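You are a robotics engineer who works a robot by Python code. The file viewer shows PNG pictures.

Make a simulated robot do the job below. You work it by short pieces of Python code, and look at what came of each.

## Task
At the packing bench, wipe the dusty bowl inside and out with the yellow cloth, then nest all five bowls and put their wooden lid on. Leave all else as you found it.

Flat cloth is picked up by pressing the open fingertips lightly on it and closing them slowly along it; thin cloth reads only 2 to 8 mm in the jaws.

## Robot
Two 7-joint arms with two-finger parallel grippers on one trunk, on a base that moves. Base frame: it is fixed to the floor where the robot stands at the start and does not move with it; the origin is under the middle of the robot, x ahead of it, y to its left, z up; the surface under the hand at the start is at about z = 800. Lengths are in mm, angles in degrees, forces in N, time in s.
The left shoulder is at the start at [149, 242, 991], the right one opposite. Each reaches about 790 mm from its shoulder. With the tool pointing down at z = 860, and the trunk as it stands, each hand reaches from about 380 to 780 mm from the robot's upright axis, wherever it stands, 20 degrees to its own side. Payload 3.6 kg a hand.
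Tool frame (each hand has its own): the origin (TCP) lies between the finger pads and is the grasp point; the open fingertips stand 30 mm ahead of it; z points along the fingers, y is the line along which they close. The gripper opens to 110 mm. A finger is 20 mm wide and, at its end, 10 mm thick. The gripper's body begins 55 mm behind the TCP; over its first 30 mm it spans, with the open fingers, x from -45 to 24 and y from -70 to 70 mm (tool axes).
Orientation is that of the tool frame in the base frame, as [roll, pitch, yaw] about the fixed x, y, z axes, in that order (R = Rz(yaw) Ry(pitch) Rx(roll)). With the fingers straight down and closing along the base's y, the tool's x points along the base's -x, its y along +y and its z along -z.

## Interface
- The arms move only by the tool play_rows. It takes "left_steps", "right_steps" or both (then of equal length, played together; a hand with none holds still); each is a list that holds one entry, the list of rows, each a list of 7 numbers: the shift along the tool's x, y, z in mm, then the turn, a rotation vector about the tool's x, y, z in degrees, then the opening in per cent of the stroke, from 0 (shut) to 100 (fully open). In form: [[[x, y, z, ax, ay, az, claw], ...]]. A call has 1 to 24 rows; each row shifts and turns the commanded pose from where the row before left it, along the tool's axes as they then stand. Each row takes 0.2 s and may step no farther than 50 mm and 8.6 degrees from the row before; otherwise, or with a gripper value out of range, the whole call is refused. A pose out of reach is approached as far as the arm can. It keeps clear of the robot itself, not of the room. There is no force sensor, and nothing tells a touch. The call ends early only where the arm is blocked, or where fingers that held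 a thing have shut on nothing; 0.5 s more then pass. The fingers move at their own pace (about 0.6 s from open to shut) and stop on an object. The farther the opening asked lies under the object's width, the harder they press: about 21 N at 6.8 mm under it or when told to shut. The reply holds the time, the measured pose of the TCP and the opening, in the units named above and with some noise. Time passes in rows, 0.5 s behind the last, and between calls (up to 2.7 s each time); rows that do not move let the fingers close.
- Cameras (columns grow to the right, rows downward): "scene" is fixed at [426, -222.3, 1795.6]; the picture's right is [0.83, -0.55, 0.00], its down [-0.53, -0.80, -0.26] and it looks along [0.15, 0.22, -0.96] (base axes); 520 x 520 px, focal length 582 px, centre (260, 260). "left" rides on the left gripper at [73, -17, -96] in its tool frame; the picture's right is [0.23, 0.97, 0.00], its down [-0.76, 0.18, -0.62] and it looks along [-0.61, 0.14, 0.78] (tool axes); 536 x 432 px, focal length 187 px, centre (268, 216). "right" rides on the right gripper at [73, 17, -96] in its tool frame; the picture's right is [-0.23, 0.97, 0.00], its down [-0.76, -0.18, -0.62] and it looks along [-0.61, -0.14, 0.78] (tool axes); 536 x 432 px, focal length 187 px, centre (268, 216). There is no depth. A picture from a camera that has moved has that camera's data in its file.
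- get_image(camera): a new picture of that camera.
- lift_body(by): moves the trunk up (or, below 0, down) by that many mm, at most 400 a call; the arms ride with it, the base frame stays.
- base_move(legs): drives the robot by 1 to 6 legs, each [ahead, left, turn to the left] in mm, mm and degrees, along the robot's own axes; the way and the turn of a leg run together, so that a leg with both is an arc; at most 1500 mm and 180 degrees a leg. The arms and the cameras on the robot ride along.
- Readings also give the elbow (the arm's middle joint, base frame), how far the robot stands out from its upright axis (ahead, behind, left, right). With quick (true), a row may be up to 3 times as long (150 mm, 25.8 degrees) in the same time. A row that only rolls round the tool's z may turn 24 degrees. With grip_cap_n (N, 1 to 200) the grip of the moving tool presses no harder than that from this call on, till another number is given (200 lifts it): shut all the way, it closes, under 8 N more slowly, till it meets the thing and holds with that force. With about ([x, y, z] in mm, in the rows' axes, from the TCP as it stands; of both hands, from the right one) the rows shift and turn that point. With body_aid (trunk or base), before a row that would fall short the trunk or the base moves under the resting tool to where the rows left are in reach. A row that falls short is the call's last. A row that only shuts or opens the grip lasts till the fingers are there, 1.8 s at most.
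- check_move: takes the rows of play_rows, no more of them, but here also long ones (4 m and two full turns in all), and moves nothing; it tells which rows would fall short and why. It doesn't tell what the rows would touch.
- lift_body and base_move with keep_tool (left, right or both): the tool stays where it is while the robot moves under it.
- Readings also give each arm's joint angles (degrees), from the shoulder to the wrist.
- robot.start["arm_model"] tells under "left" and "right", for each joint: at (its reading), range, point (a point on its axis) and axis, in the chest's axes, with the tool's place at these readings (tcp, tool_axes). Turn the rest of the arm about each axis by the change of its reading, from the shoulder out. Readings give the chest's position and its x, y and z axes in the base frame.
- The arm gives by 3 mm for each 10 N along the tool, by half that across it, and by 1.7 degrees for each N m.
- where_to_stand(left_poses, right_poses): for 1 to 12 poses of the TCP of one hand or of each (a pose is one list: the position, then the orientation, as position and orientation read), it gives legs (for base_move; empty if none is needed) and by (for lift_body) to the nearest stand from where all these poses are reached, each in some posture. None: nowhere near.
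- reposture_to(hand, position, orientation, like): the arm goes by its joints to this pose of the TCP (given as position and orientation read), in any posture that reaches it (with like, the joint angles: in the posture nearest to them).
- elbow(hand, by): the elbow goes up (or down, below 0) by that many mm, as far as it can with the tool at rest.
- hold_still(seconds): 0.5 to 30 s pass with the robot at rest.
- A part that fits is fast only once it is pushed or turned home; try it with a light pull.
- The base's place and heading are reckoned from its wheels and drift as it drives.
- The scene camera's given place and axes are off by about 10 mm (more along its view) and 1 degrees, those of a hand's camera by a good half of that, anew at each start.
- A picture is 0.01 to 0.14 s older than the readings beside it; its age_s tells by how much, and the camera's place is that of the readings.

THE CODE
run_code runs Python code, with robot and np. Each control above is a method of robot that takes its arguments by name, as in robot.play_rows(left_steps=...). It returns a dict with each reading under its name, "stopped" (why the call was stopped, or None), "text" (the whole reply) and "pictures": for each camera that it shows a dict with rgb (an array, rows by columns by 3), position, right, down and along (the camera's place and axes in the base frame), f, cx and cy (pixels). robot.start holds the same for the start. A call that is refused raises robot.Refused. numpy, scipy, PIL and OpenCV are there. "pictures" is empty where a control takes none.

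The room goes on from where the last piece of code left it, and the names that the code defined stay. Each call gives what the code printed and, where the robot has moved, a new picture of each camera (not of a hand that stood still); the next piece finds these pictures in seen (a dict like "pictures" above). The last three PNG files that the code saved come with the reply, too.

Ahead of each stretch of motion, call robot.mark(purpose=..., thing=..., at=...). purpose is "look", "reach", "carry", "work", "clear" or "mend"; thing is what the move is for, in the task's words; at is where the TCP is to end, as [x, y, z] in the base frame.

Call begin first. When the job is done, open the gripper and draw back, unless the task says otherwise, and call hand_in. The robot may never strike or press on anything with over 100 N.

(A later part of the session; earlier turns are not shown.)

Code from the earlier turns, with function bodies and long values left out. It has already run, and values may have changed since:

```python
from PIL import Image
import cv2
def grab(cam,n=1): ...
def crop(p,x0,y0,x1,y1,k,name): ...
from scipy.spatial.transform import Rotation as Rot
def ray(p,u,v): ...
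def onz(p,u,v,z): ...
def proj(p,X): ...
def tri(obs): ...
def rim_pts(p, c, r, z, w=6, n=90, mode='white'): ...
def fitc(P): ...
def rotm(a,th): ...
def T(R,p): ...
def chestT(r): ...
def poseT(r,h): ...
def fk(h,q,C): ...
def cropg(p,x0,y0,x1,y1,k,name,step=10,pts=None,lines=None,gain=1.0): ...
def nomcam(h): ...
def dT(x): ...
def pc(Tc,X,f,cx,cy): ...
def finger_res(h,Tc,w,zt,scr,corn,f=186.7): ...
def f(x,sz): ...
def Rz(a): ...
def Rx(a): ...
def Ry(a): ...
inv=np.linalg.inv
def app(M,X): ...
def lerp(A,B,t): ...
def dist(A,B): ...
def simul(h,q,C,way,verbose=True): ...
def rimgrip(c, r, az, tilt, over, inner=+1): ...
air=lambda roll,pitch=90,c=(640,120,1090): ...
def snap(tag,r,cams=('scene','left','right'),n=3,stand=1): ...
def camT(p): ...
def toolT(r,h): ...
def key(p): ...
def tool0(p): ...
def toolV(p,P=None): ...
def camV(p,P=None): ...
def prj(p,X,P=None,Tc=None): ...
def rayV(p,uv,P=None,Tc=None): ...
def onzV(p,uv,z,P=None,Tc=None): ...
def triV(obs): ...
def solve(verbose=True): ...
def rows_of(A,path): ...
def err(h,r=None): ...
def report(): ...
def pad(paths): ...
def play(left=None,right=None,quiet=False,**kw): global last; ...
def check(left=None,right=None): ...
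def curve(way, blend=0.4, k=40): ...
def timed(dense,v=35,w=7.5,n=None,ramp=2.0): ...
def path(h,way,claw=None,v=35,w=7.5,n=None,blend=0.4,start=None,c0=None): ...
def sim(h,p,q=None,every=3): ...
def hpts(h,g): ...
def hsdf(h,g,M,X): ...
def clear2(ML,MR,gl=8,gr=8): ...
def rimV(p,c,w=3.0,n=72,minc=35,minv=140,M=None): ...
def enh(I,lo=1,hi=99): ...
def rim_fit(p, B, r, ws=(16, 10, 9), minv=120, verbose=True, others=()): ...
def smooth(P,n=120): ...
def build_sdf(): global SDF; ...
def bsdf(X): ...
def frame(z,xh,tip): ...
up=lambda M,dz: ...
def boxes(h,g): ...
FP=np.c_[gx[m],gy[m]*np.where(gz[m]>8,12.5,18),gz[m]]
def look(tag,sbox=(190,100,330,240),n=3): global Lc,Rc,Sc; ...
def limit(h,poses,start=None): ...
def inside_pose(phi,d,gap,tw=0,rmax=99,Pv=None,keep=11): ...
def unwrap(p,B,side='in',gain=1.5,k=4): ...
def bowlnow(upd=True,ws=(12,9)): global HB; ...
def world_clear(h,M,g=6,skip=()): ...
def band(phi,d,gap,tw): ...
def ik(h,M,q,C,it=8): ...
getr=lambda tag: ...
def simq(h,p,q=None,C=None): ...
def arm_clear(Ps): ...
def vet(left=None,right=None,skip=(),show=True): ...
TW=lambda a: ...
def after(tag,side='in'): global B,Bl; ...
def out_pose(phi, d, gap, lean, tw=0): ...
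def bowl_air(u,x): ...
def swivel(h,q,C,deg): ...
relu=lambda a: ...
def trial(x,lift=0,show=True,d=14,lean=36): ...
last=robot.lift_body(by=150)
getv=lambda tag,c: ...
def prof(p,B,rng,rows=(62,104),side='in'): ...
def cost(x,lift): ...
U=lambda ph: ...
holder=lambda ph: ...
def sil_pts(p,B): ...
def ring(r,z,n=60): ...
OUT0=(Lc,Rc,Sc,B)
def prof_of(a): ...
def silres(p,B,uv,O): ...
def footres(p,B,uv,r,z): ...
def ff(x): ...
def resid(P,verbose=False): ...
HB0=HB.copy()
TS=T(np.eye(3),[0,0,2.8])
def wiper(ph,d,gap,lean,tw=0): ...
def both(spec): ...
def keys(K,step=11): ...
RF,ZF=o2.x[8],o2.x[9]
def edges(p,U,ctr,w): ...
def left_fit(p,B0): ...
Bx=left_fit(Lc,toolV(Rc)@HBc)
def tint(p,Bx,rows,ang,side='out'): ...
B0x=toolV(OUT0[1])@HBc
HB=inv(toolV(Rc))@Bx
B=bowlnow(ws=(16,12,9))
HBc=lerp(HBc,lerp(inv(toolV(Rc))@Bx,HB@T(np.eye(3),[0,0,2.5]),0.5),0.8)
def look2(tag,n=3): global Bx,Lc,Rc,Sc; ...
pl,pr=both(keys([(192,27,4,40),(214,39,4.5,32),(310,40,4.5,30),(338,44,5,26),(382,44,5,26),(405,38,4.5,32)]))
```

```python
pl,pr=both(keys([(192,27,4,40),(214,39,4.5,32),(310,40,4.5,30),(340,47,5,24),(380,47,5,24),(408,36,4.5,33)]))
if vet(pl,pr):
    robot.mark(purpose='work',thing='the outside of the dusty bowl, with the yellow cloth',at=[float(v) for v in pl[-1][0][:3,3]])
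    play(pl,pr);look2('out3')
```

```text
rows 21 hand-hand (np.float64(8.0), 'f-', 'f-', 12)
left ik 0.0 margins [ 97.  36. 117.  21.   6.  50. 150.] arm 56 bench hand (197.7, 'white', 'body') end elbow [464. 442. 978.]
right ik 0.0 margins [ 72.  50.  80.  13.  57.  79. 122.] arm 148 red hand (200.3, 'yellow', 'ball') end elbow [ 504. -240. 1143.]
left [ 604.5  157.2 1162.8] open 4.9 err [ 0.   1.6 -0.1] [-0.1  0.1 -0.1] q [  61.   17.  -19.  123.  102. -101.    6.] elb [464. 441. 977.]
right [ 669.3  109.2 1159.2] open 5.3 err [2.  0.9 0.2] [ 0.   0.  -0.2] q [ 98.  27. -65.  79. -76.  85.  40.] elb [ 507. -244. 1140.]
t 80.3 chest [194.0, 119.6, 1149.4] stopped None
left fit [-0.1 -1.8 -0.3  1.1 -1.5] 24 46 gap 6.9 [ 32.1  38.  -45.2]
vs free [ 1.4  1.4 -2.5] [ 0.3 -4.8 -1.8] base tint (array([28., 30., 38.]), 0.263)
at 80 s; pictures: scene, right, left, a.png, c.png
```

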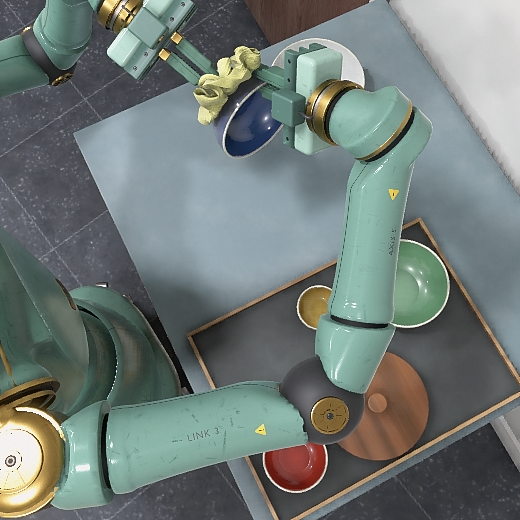

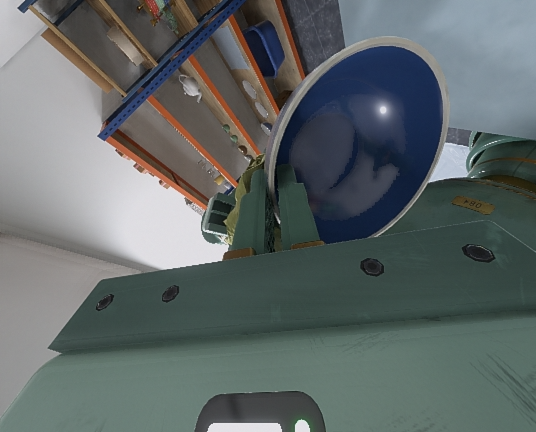

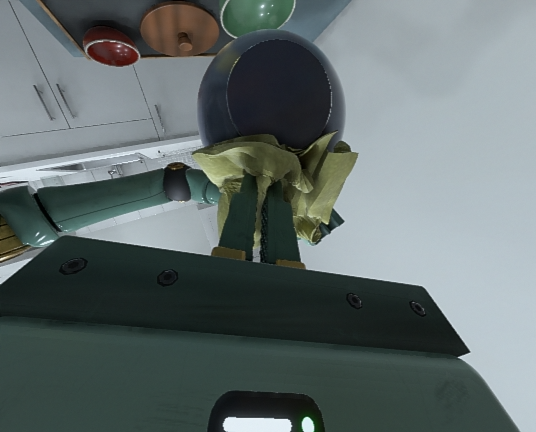

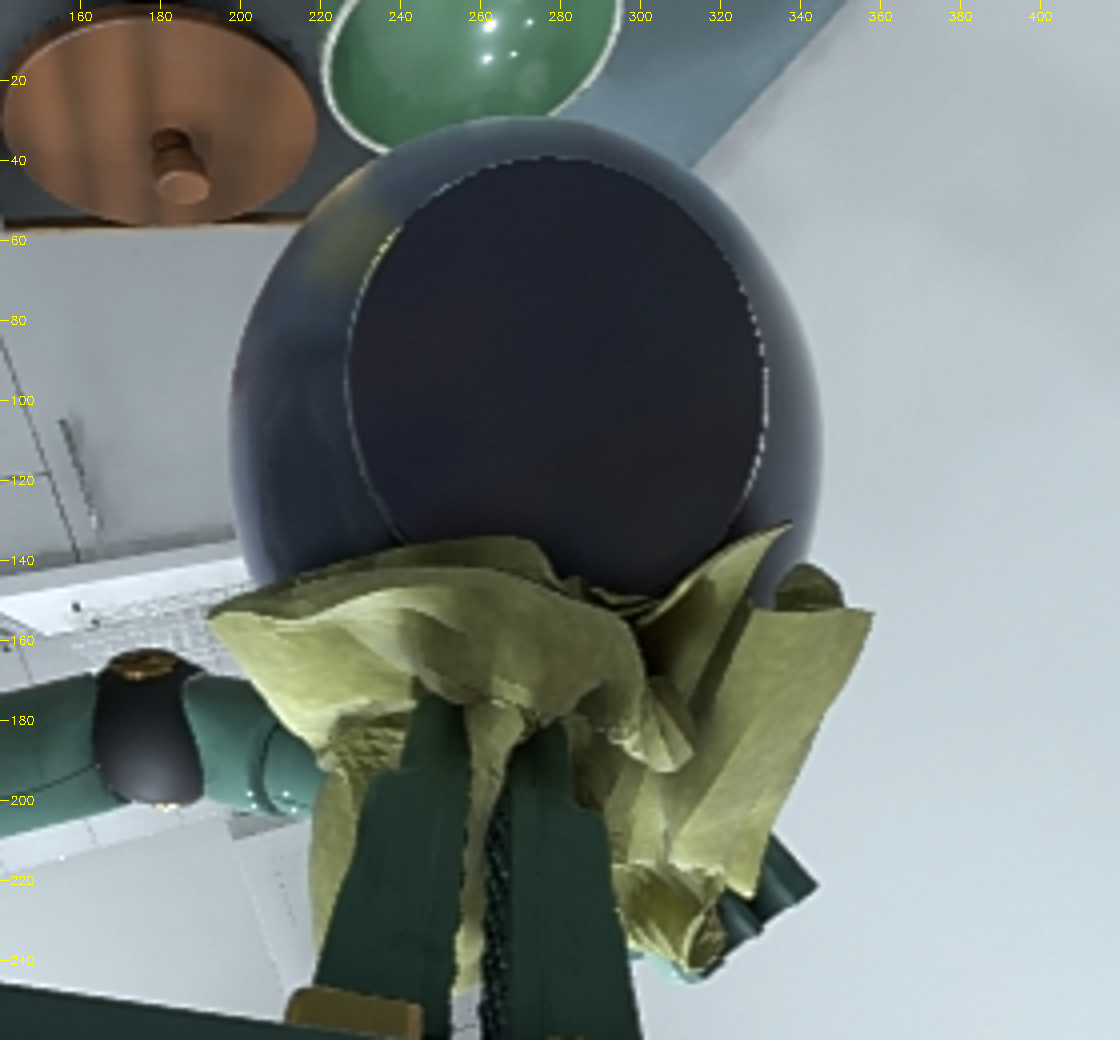

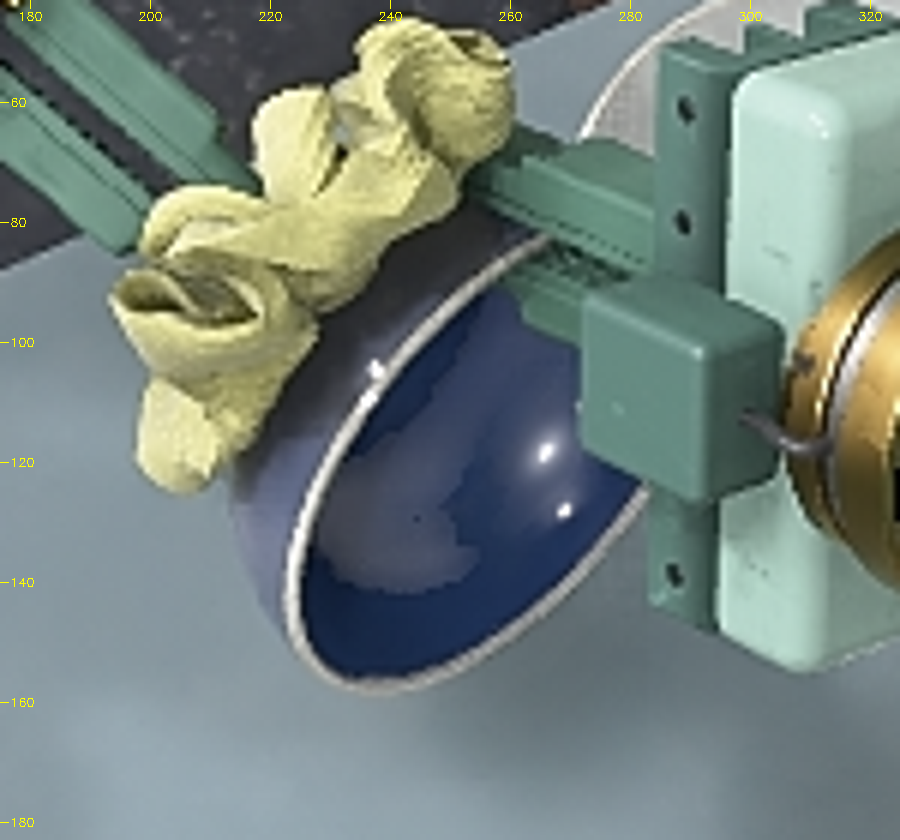

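```python
def seat():
    global HB,B
    HB=inv(toolV(Rc))@Bx@T(np.eye(3),[0,0,-2.5]);B=bowlnow(ws=(16,12,9));print('left-vs-right',(inv(B)@Bx)[:3,3],np.degrees(np.cross(B[:3,2],Bx[:3,2])))
    return np.linalg.norm((inv(B)@Bx)[:3,3]-[0,0,2.5])<5
def adopt(k=0.8):
    global HBc
    H=inv(toolV(Rc))@Bx
    if seat():
        H2=HB@T(np.eye(3),[0,0,2.5]);D=inv(H)@H2;H2=H2@T(Rz(-np.degrees(np.arctan2(D[1,0],D[0,0]))),[0,0,0]);H=lerp(H,H2,0.5)
    HBc=lerp(HBc,H,k)
adopt()
pl,pr=both(keys([(408,36,5,33),(414,29,4,40),(430,27,3.5,42),(532,27,3.5,42)]))
if vet(pl,pr) and inv(HB)[2,3]<5:
    robot.mark(purpose='work',thing='the outside of the dusty bowl, with the yellow cloth',at=[float(v) for v in pl[-1][0][:3,3]])
    play(pl,pr);look2('out4');seat()
```

```text
rim [38] med 0.17 centre [ 645.3   93.9 1108.3] axis [0.142, -0.98, 0.138]
in hand: shift [-0.9 -1.4 -1.3] turn [-0.6 -0.2 -0.5] TCP in bowl [57.7 -1.  -3.8] tool z [-0.341, -0.093, -0.936]
left-vs-right [-1.8 -0.9  1.8] [ 0.4 -0.  -0.5]
rows 14 hand-hand (np.float64(25.7), 'f+', 'f+', 0)
left ik 0.0 margins [ 95.  39. 112.  12.  63.  50. 154.] arm 128 bench hand (297.5, 'white', 'cam') end elbow [ 492.  433. 1022.]
right ik 0.0 margins [73. 37. 81. 42. 89. 59. 96.] arm 134 green hand (129.3, 'green', 'cam') end elbow [ 511. -172. 1061.]
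left [ 585.2  132.  1166.1] open 4.9 err [-0.7  2.2  1. ] [-0.1  0.1  0.1] q [  73.   17.  -35.  132.   88. -114.   -5.] elb [ 494.  437. 1023.]
right [ 714.8  104.  1095.9] open 5.3 err [ 0.9 -0.2 -0.5] [ 0.3  0.1 -0. ] q [ 82.  14. -63.  45. -49. 103.  76.] elb [ 514. -172. 1059.]
t 83.6 chest [194.1, 119.5, 1149.0] stopped None
left fit [-1.7 -1.4 -2.   0.5 -0.8] 40 58 gap 4.5 [-58.7   9.8 -30.9]
vs free [ 1.9  1.7 -0.6] [ 0.6 -5.2 -1.9] base tint (array([36., 54., 93.]), 0.613)
rim [17] med 0.15 centre [ 662.1   95.9 1116.7] axis [0.03, -0.983, -0.181]
in hand: shift [-2.  -2.8 -3.9] turn [-2.   0.7  0.4] TCP in bowl [56.5 -1.1 -2.8] tool z [-0.321, -0.086, -0.943]
left-vs-right [-4.  -2.4 -0.1] [-0.   0.4 -2.1]
at 84 s; pictures: scene, right, left, a.png, c.png
```

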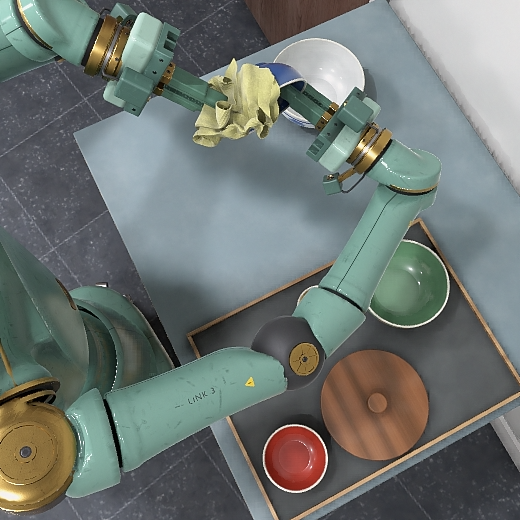

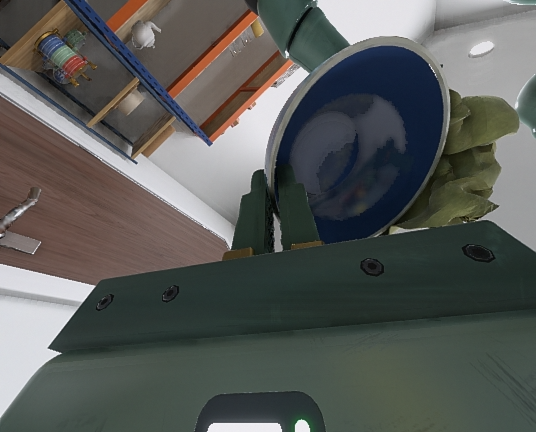

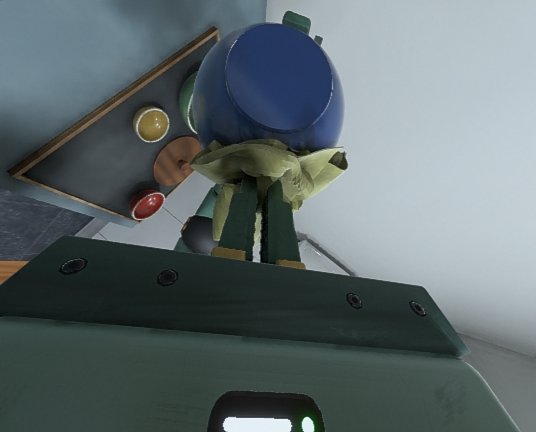

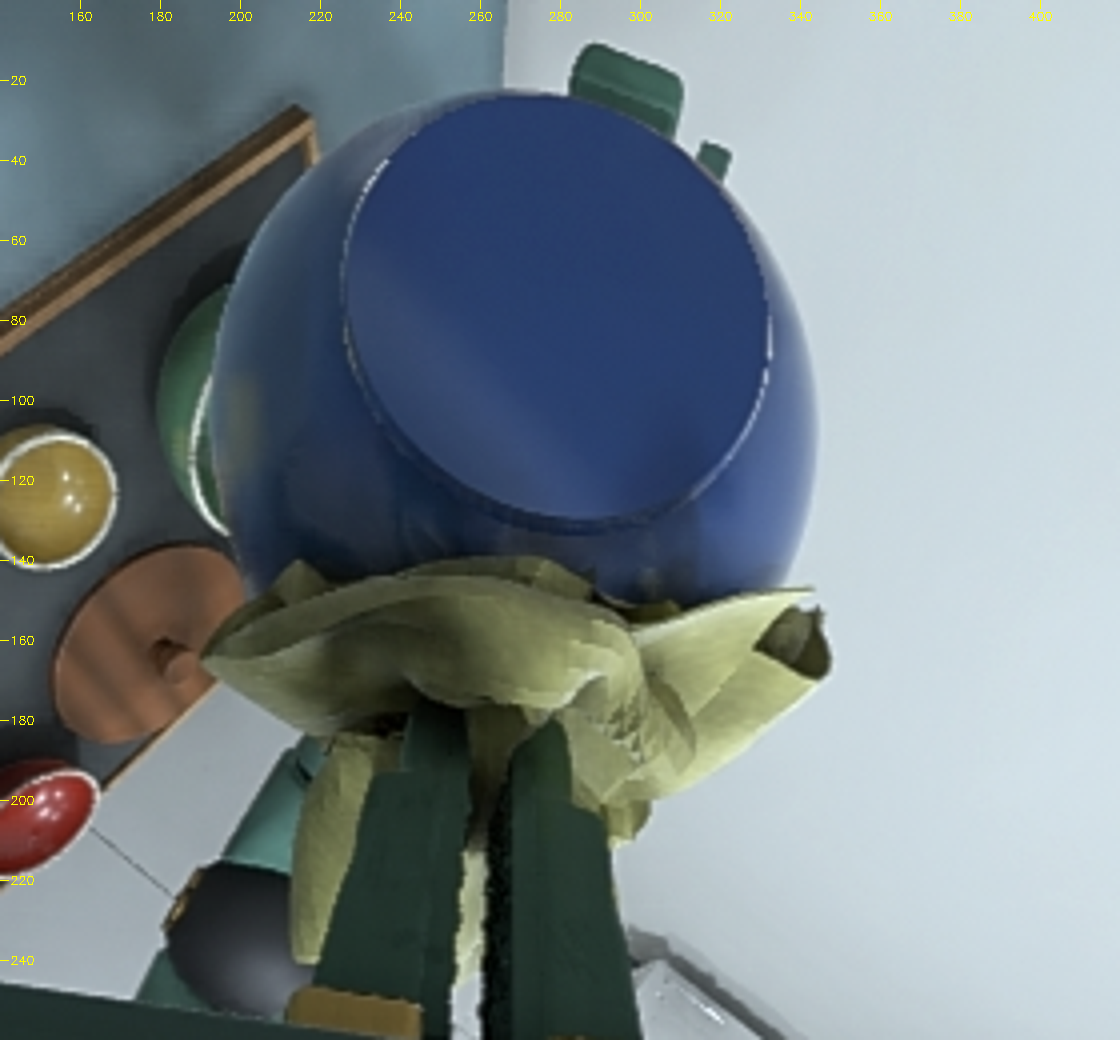

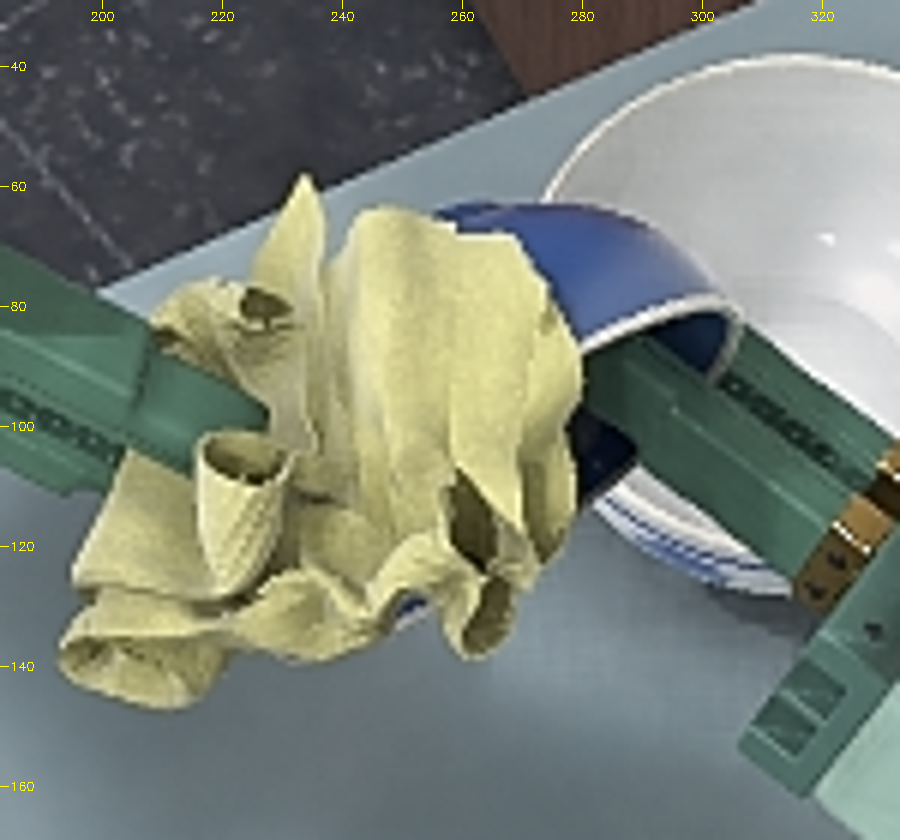

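```python
OUT4=(Lc,Bx)
HBc=lerp(HBc,inv(toolV(Rc))@Bx,0.6)
def basew(ph,x,y,gap=6,lean=14):
    l=np.radians(lean);M=frame(np.array([-np.sin(l),0,np.cos(l)]),np.array([-1.,0,0]),np.array([x,y,ZF]))
    M[2,3]-=app(M,FP)[:,2].max()-(ZF-gap)
    return holder(ph)@HBc@T(Rz(ph),[0,0,0])@M@TS,holder(ph)
spec=keys([(532,27,4,42),(518,14,3.5,46),(505,12,3,46),(406,12,3,46),(400,26,4,38),(394,38,4.5,30),(388,47,5,23)])
spec+=[basew(383,24,2,5,17),basew(378,10,12),basew(373,-6,16),basew(368,-17,6),basew(363,-16,-9),basew(358,-3,-16),basew(353,10,-9),basew(347,24,-2,5,17)]
spec+=[(340,47,5,23)]+keys([(340,47,5,23),(326,38,4.5,30),(318,27,4,38)])
pl,pr=both(spec)
print(np.array([bsdf(app(inv(b@HBc)@a@inv(TS),FP)).min() for (a,_),(b,_) in zip(pl,pr)]))
if vet(pl,pr):
    robot.mark(purpose='work',thing='the outside of the dusty bowl, with the yellow cloth',at=[float(v) for v in pl[-1][0][:3,3]])
    play(pl,pr);look2('out5');seat()
```

```text
[3.8 3.5 3.3 3.  3.  3.  3.  3.  3.  3.  3.  3.  3.  3.5 4.  4.3 4.5 5.  5.6 6.  6.  6.  6.  6.  6.  5.6 5.  4.8 4.5 4.3 4. ]
rows 31 hand-hand (np.float64(3.7), 'f-', 'f-', 27)
left ik 0.0 margins [ 90.  28. 107.  13.  43.  45. 147.] arm 9 bench hand (160.9, 'bench', 'cam') end elbow [476. 447. 999.]
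right ik 0.0 margins [72. 37. 81. 29. 69. 59. 99.] arm 146 green hand (132.3, 'green', 'cam') end elbow [ 467. -305. 1130.]
at 84 s; pictures: none, as the robot has not moved
```

```python
spec=keys([(532,27,4,42),(518,14,3.5,46),(505,12,3,46),(406,12,3,46),(400,26,4,39),(394,38,4.5,33),(388,47,5,28)])
spec+=[basew(*a,4.5,27) for a in [(382,23,2),(376,10,12),(369,-5,15),(362,-14,6),(355,-13,-8),(348,-2,-14),(341,11,-8),(334,24,-2)]]
spec+=[(327,47,5,28)]+keys([(327,47,5,28),(318,38,4.5,33),(313,27,4,39)])
pl,pr=both(spec)
print(np.array([bsdf(app(inv(b@HBc)@a@inv(TS),FP)).min() for (a,_),(b,_) in zip(pl,pr)]))
if vet(pl,pr):
    robot.mark(purpose='work',thing='the outside of the dusty bowl, with the yellow cloth',at=[float(v) for v in pl[-1][0][:3,3]])
    play(pl,pr);look2('out5');seat()
```

```text
[3.8 3.5 3.3 3.  3.  3.  3.  3.  3.  3.  3.  3.  3.  3.5 4.  4.3 4.5 5.  4.6 4.5 4.5 4.5 4.5 4.5 4.5 4.9 5.  4.5 4.3 4. ]
rows 30 hand-hand (np.float64(10.9), 'f+', 'f-', 16)
left ik 0.0 margins [ 90.  35. 107.  13.  41.  45. 147.] arm 34 bench hand (189.1, 'bench', 'cam') end elbow [ 478.  446. 1002.]
right ik 0.0 margins [72. 37. 81. 27. 68. 59. 99.] arm 146 green hand (132.3, 'green', 'cam') end elbow [ 464. -309. 1127.]
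left [ 634.7  163.  1163.4] open 4.9 err [-0.5  1.9  1.7] [-0.1 -0.  -0.3] q [  67.   18.  -20.  103.  124. -102.   17.] elb [ 479.  446. 1005.]
right [ 592.5  105.8 1139.8] open 5.3 err [-1.1  1.2  0.6] [ 0.1  0.6 -0.3] q [ 93.  42. -64. 117. -96.  60.  23.] elb [ 467. -308. 1129.]
t 91.3 chest [193.7, 119.6, 1149.9] stopped None
left fit [-0.   0.6  0.9 -4.7  1.3] 35 53 gap 7.0 [ 41.9 -42.9 -34.7]
vs free [ 0.9  1.6 -2.5] [-1.1 -0.6 -0.2] base tint (array([40., 57., 83.]), 0.518)
rim [22] med 0.19 centre [ 628.7   91.4 1098.5] axis [0.085, -0.959, 0.271]
in hand: shift [-0.7 -2.  -2.7] turn [ 0.9 -0.1 -1.1] TCP in bowl [56.9 -1.6 -5.1] tool z [-0.342, -0.018, -0.939]
left-vs-right [-2.8 -0.7  0.6] [-0.3 -0.3 -0.9]
at 91 s; pictures: scene, right, left, a.png, c.png
```

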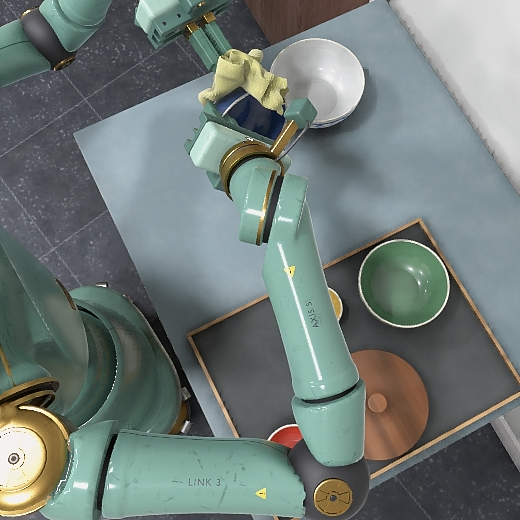

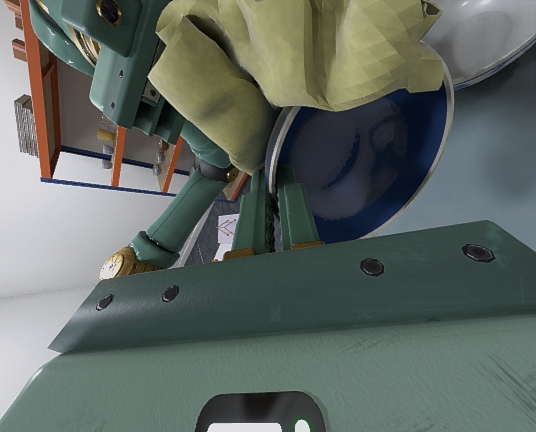

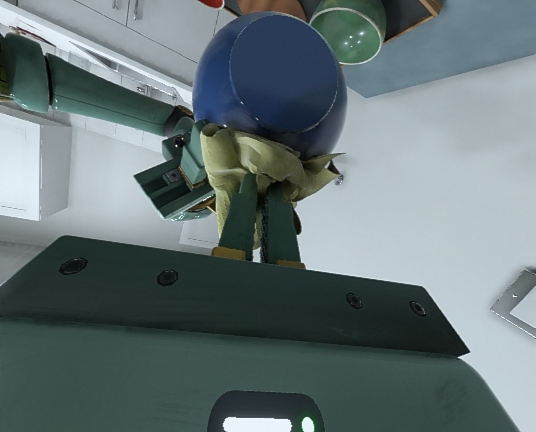

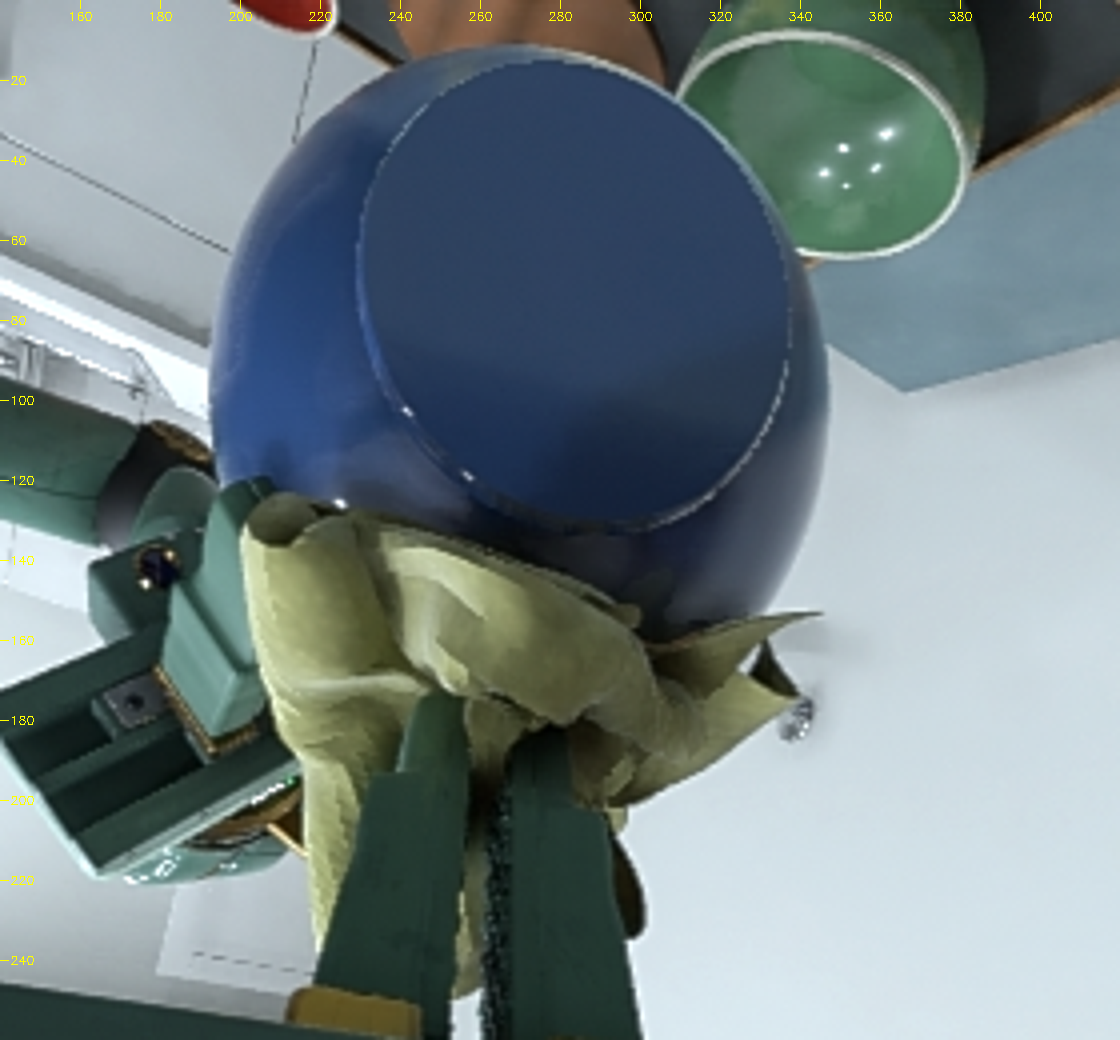

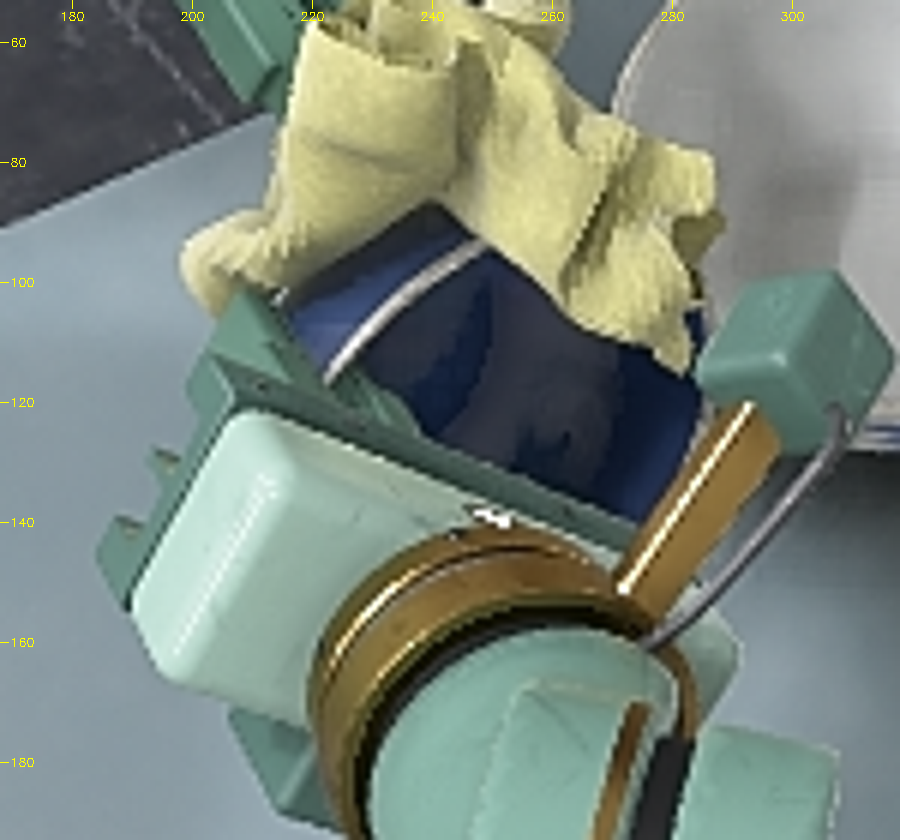

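```python
OUT5=(Lc,Bx)
HBc=lerp(HBc,inv(toolV(Rc))@Bx,0.8)
pl,pr=both(keys([(313,27,4,39),(316,19,3.5,42),(314,12,2.5,45),(215,12,2.5,43),(192,13,2.5,38)]))
if vet(pl,pr):
    robot.mark(purpose='work',thing='the outside of the dusty bowl, with the yellow cloth',at=[float(v) for v in pl[-1][0][:3,3]])
    play(pl,pr);look2('out6',6);seat()
    st=lambda p,Bx:np.clip(unwrap(p,Bx,'out',1)*np.array([3.5,2.5,1.5]),0,255).astype(np.uint8)
    Image.fromarray(np.vstack([st(*OUT4),st(*OUT5),st(Lc,Bx),st(Sc,Bx)])).save('b.png')
    print(tint(Sc,Bx,(20,60),(250,330)))
```

```text
rows 14 hand-hand (np.float64(22.7), 'f-', 'f+', 0)
left ik 0.0 margins [ 88.  32. 113.  46.   3.  45. 146.] arm 160 bench hand (208.1, 'white', 'body') end elbow [ 510.  396. 1055.]
right ik 0.0 margins [ 76.  64.  79.  13.  57. 104. 104.] arm 131 red hand (183.9, 'yellow', 'ball') end elbow [ 387. -356. 1032.]
left [ 685.4  136.2 1126. ] open 5.0 err [-0.3  1.9  0.8] [-0.3  0.2 -0.2] q [  78.    8.  -30.   57.  159. -120.   28.] elb [ 511.  388. 1051.]
right [ 562.9   81.4 1059.4] open 5.3 err [-1.2  0.4  1.3] [0.1 0.1 0.1] q [ 64.  54. -63. 128. -78.  20. -68.] elb [ 388. -361. 1034.]
t 94.8 chest [193.6, 119.6, 1149.8] stopped None
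left fit [ 0.2 -0.4 -0.7  1.   0.3] 39 39 gap 4.0 [-63.1 -14.8 -15. ]
vs free [ 1.4  1.2 -1.7] [-1.1 -2.4 -0.9] base tint (array([47., 63., 91.]), 0.484)
rim [38] med 0.38 centre [ 616.9   88.8 1080.8] axis [0.075, -0.961, 0.266]
in hand: shift [-1.6 -0.5 -1.3] turn [ 0.2  0.3 -0.3] TCP in bowl [58.8 -1.5 -2.6] tool z [-0.331, -0.043, -0.943]
left-vs-right [-0.8 -1.6  1.5] [-0.  -0.1 -0.3]
(array([ 90., 116., 168.]), 0.464)
at 95 s; pictures: scene, right, left, a.png, c.png, b.png
```

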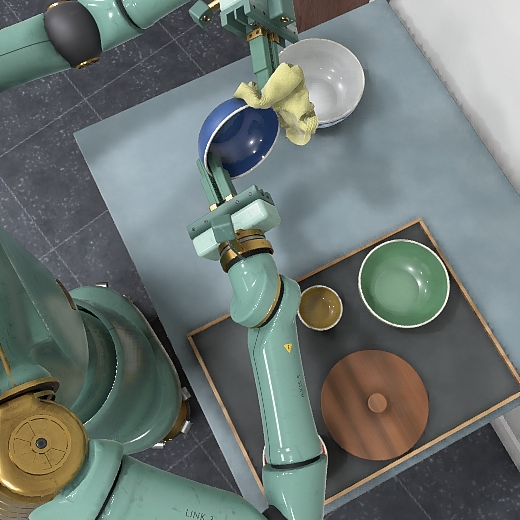

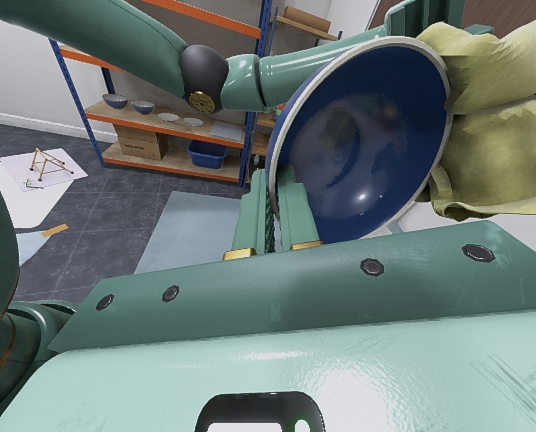

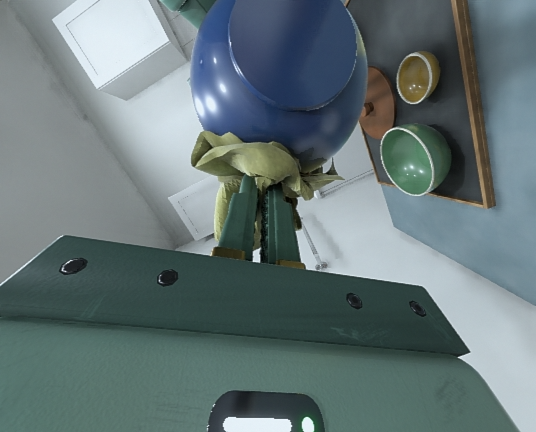

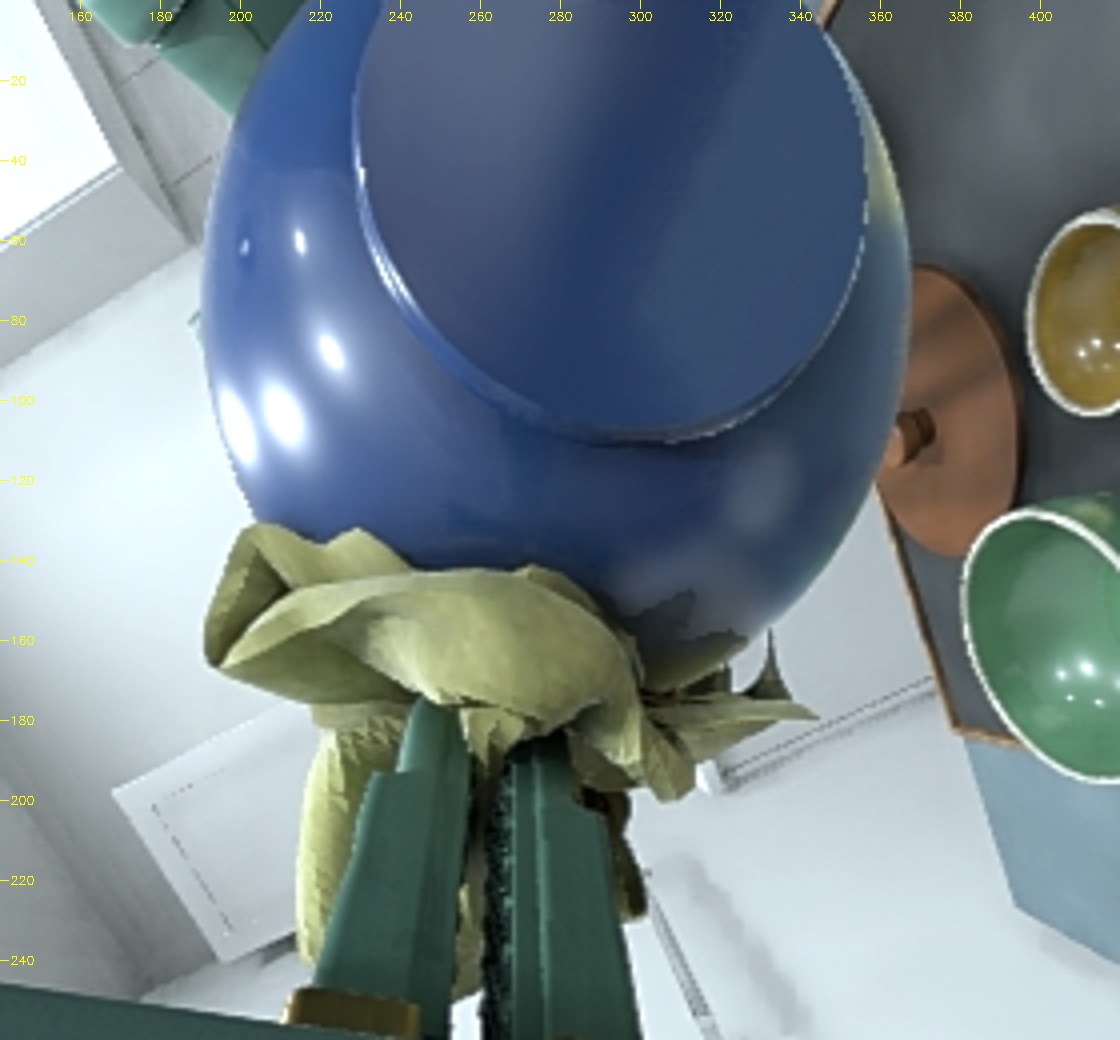

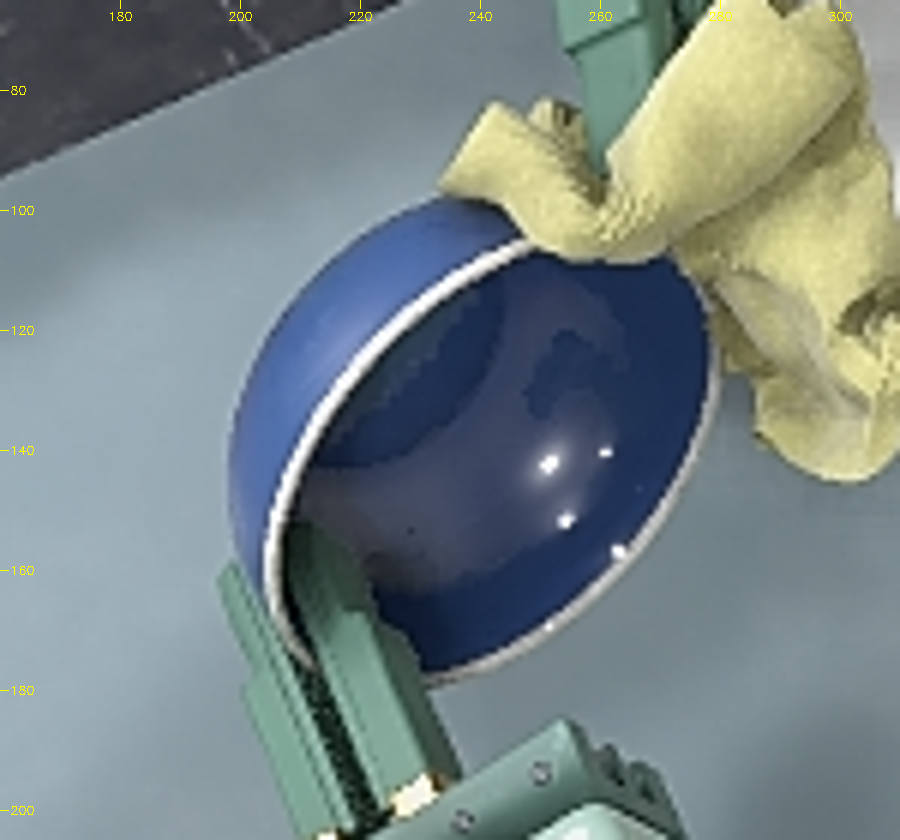

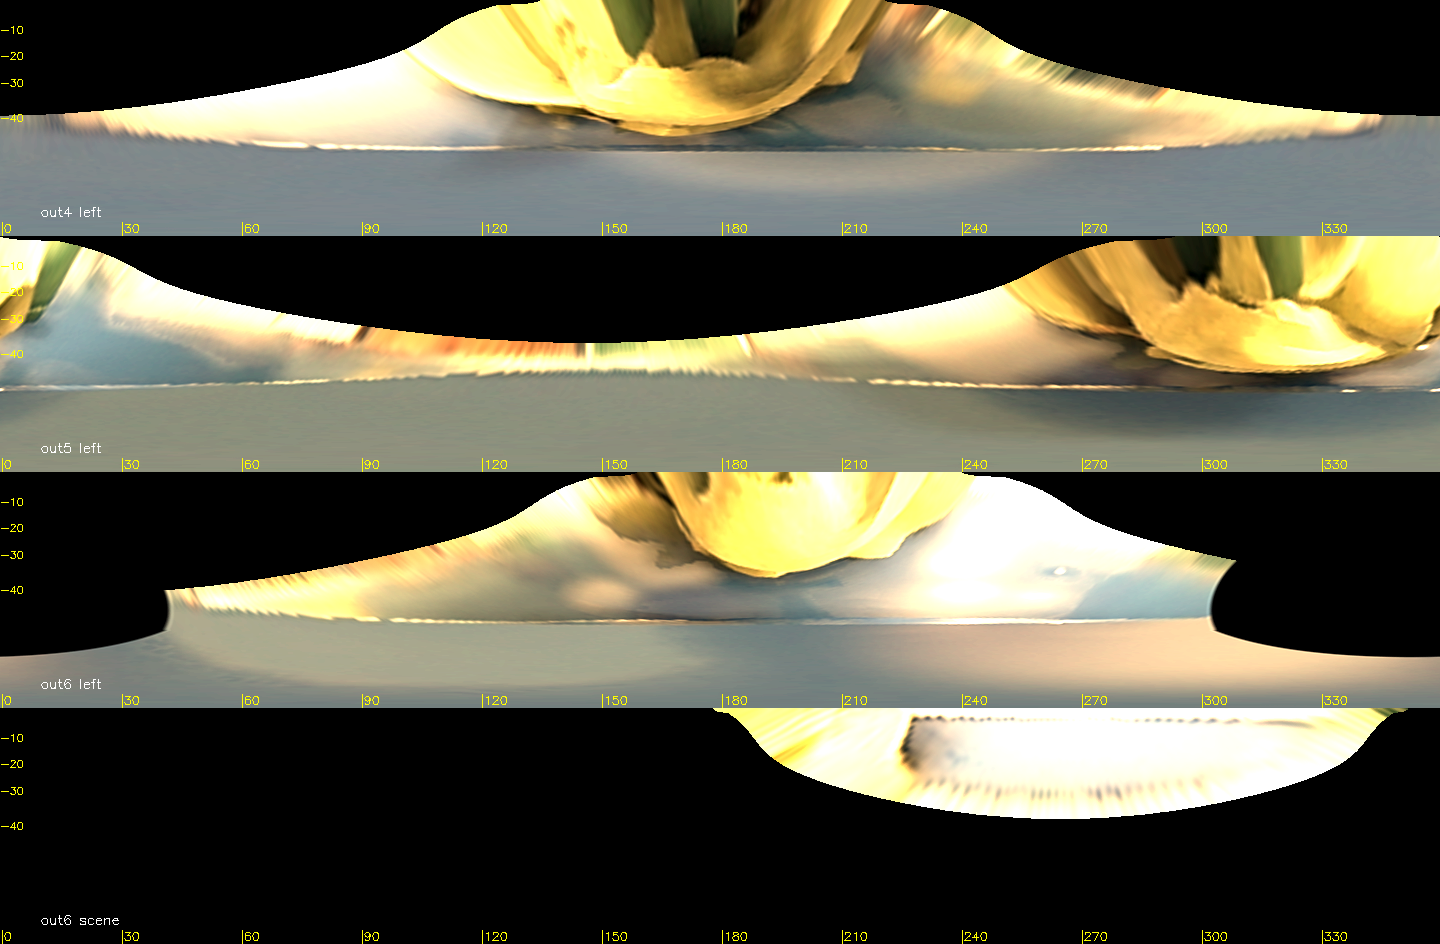

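```python
def basemap(p,Bx):
    g=np.linspace(-30,30,121);X=np.stack([*np.meshgrid(g,g),np.full((121,121),ZF)],-1);uv=prj(p,app(Bx,X)).astype(np.float32)-0.5
    I=cv2.remap(cv2.GaussianBlur(p['rgb'].astype(np.float32),(0,0),1.5),uv[...,0],uv[...,1],cv2.INTER_LINEAR);return I,np.hypot(X[...,0],X[...,1])<30
tiles=[]
for tag in ('out1','out3','out4','out5'):
    p=getv(tag,'left');Bq={'out4':OUT4[1],'out5':OUT5[1]}.get(tag)
    if Bq is None: Bq=left_fit(p,toolV(getv(tag,'right'))@HBc)
    I,mk=basemap(p,Bq);r=I[...,0]/I[...,2];med=np.median(r[mk]);print(tag,med,np.percentile(r[mk],[10,90]).round(3).tolist())
    t=np.clip(128+(r-med)*(1500 if tag<'out4' else 5000),0,255)*mk;tiles.append(cv2.resize(t.astype(np.uint8),(360,360)))
Image.fromarray(np.hstack(tiles)).save('a.png')
Rn=grab('right',12);cropg(Rn,280,25,460,200,7,'b.png',gain=2.6)
cropg(getv('out3','right'),280,25,460,200,6,'c.png',gain=2.2)
```

```text
left fit [ 1.1  0.3  0.6 -2.1  0.8] 45 38 gap 6.8 [ 51.  -43.3 -18.3]
code61:9: RuntimeWarning: invalid value encountered in divide
  I,mk=basemap(p,Bq);r=I[...,0]/I[...,2];med=np.median(r[mk]);print(tag,med,np.percentile(r[mk],[10,90]).round(3).tolist())
out1 nan [nan, nan]
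code61:10: RuntimeWarning: invalid value encountered in cast
  t=np.clip(128+(r-med)*(1500 if tag<'out4' else 5000),0,255)*mk;tiles.append(cv2.resize(t.astype(np.uint8),(360,360)))
left fit [ 0.2 -0.6  0.4  3.6 -0.7] 23 44 gap 7.1 [ 32.4  38.2 -45.3]
out3 0.7527172 [0.688, 0.853]
out4 0.38742217 [0.376, 0.475]
out5 0.4818291 [0.388, 0.495]
at 95 s; pictures: a.png, b.png, c.png
```

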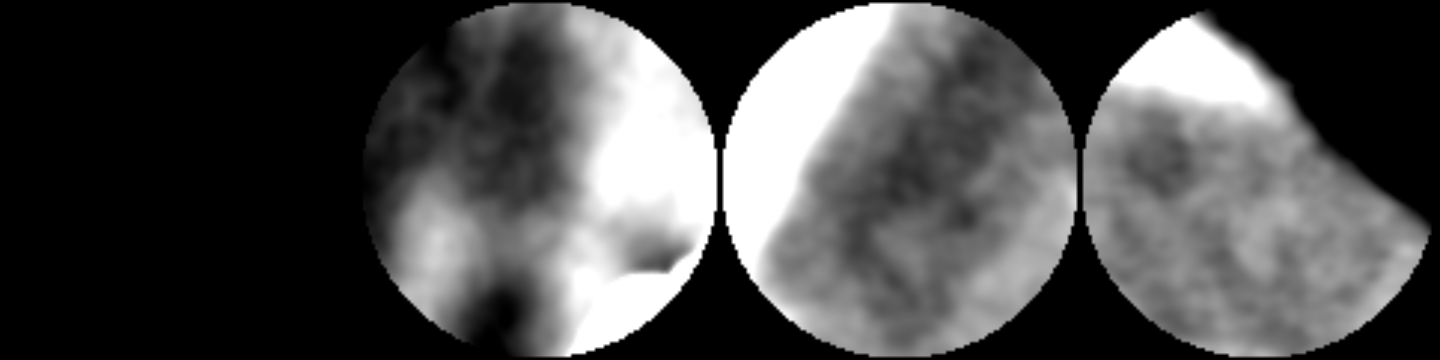

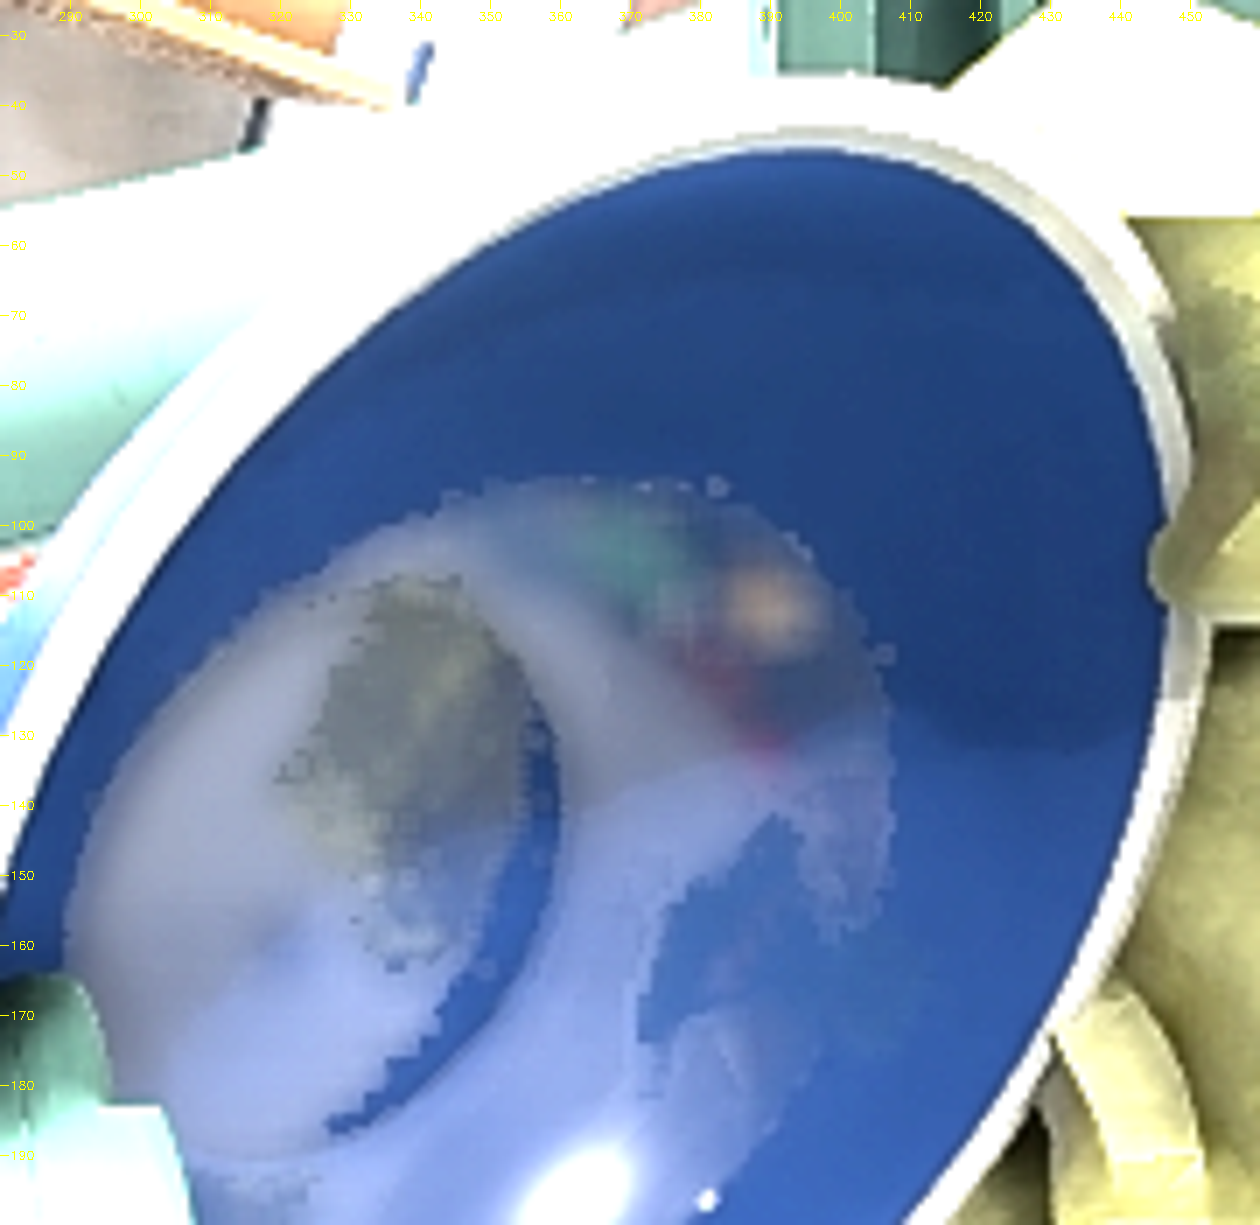

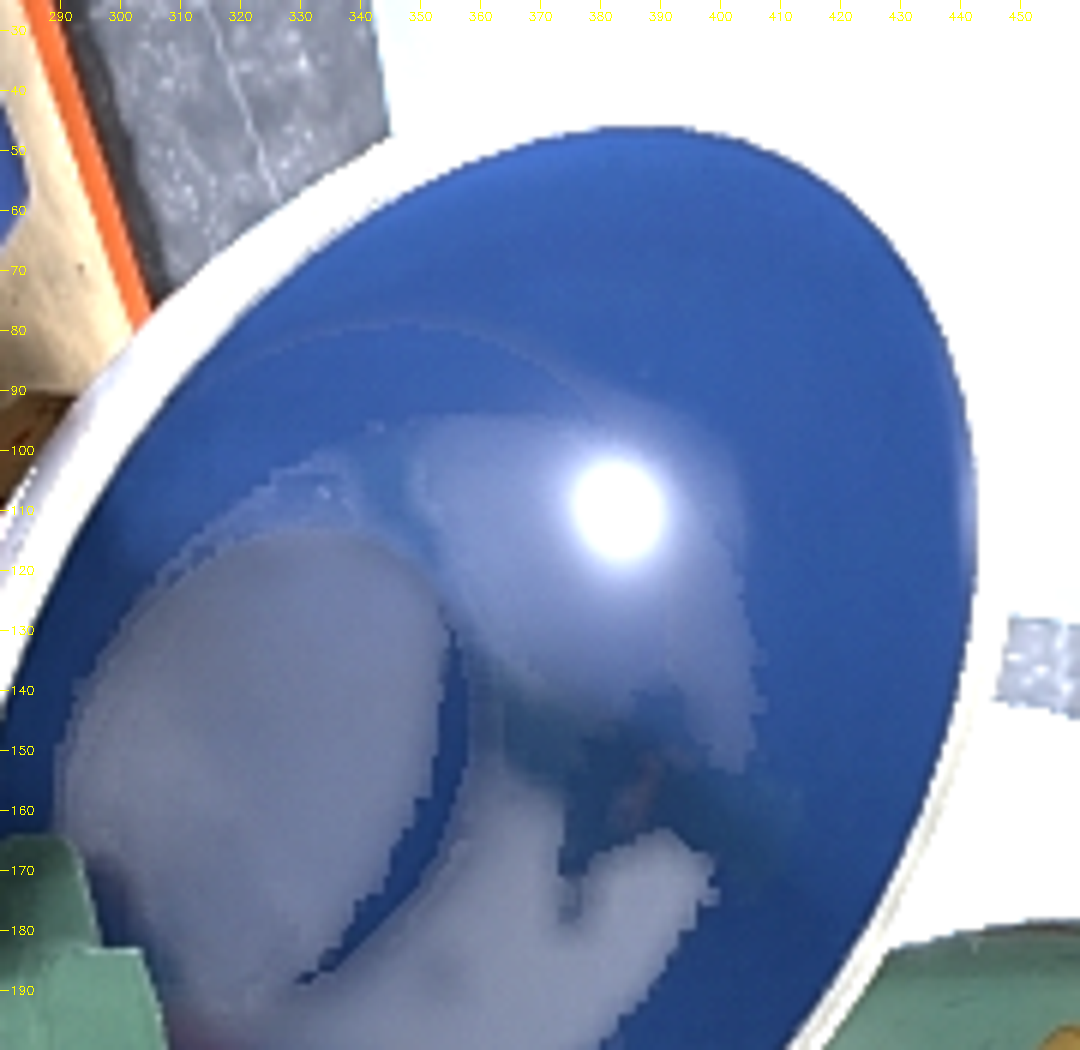

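```python
Rn.update({k:Rc[k] for k in ('cam','tag','r','stand')})
prof(Rn,B,[(240,255),(255,270)],rows=(56,98))
I=[cropg(getv(t,'right'),310,55,410,145,4.5,None,20,gain=g) for t,g in (('out2',3),('out3',2.2),('out4',3.5))]
Image.fromarray(np.hstack(I)).save('a.png')
Sn=grab('scene',8);cropg(Sn,190,90,290,190,11,'b.png',gain=2.2)
```

```text
out6 240 255
[[15.6 15.7 15.7 15.7 15.9 15.9 15.7 15.5 15.4 15.4 15.4 15.3 15.5 15.5]
 [27.8 28.  28.  28.2 28.5 28.6 28.5 28.2 28.  28.1 28.  28.1 28.3 28.5]
 [49.1 49.2 49.3 49.6 50.  50.2 50.  49.7 49.6 49.7 49.5 49.7 50.  50.4]]
out6 255 270
[[18.7 18.4 18.1 17.6 17.4 17.3 17.2 17.  17.1 17.3 17.5 17.2 17.4 17.6]
 [31.1 30.6 30.2 29.4 29.1 29.  29.  28.8 29.  29.6 30.  29.9 30.2 30.6]
 [52.2 51.5 50.8 49.8 49.2 49.2 49.4 49.6 50.2 51.3 52.2 52.4 53.1 53.9]]
at 95 s; pictures: a.png, b.png
```

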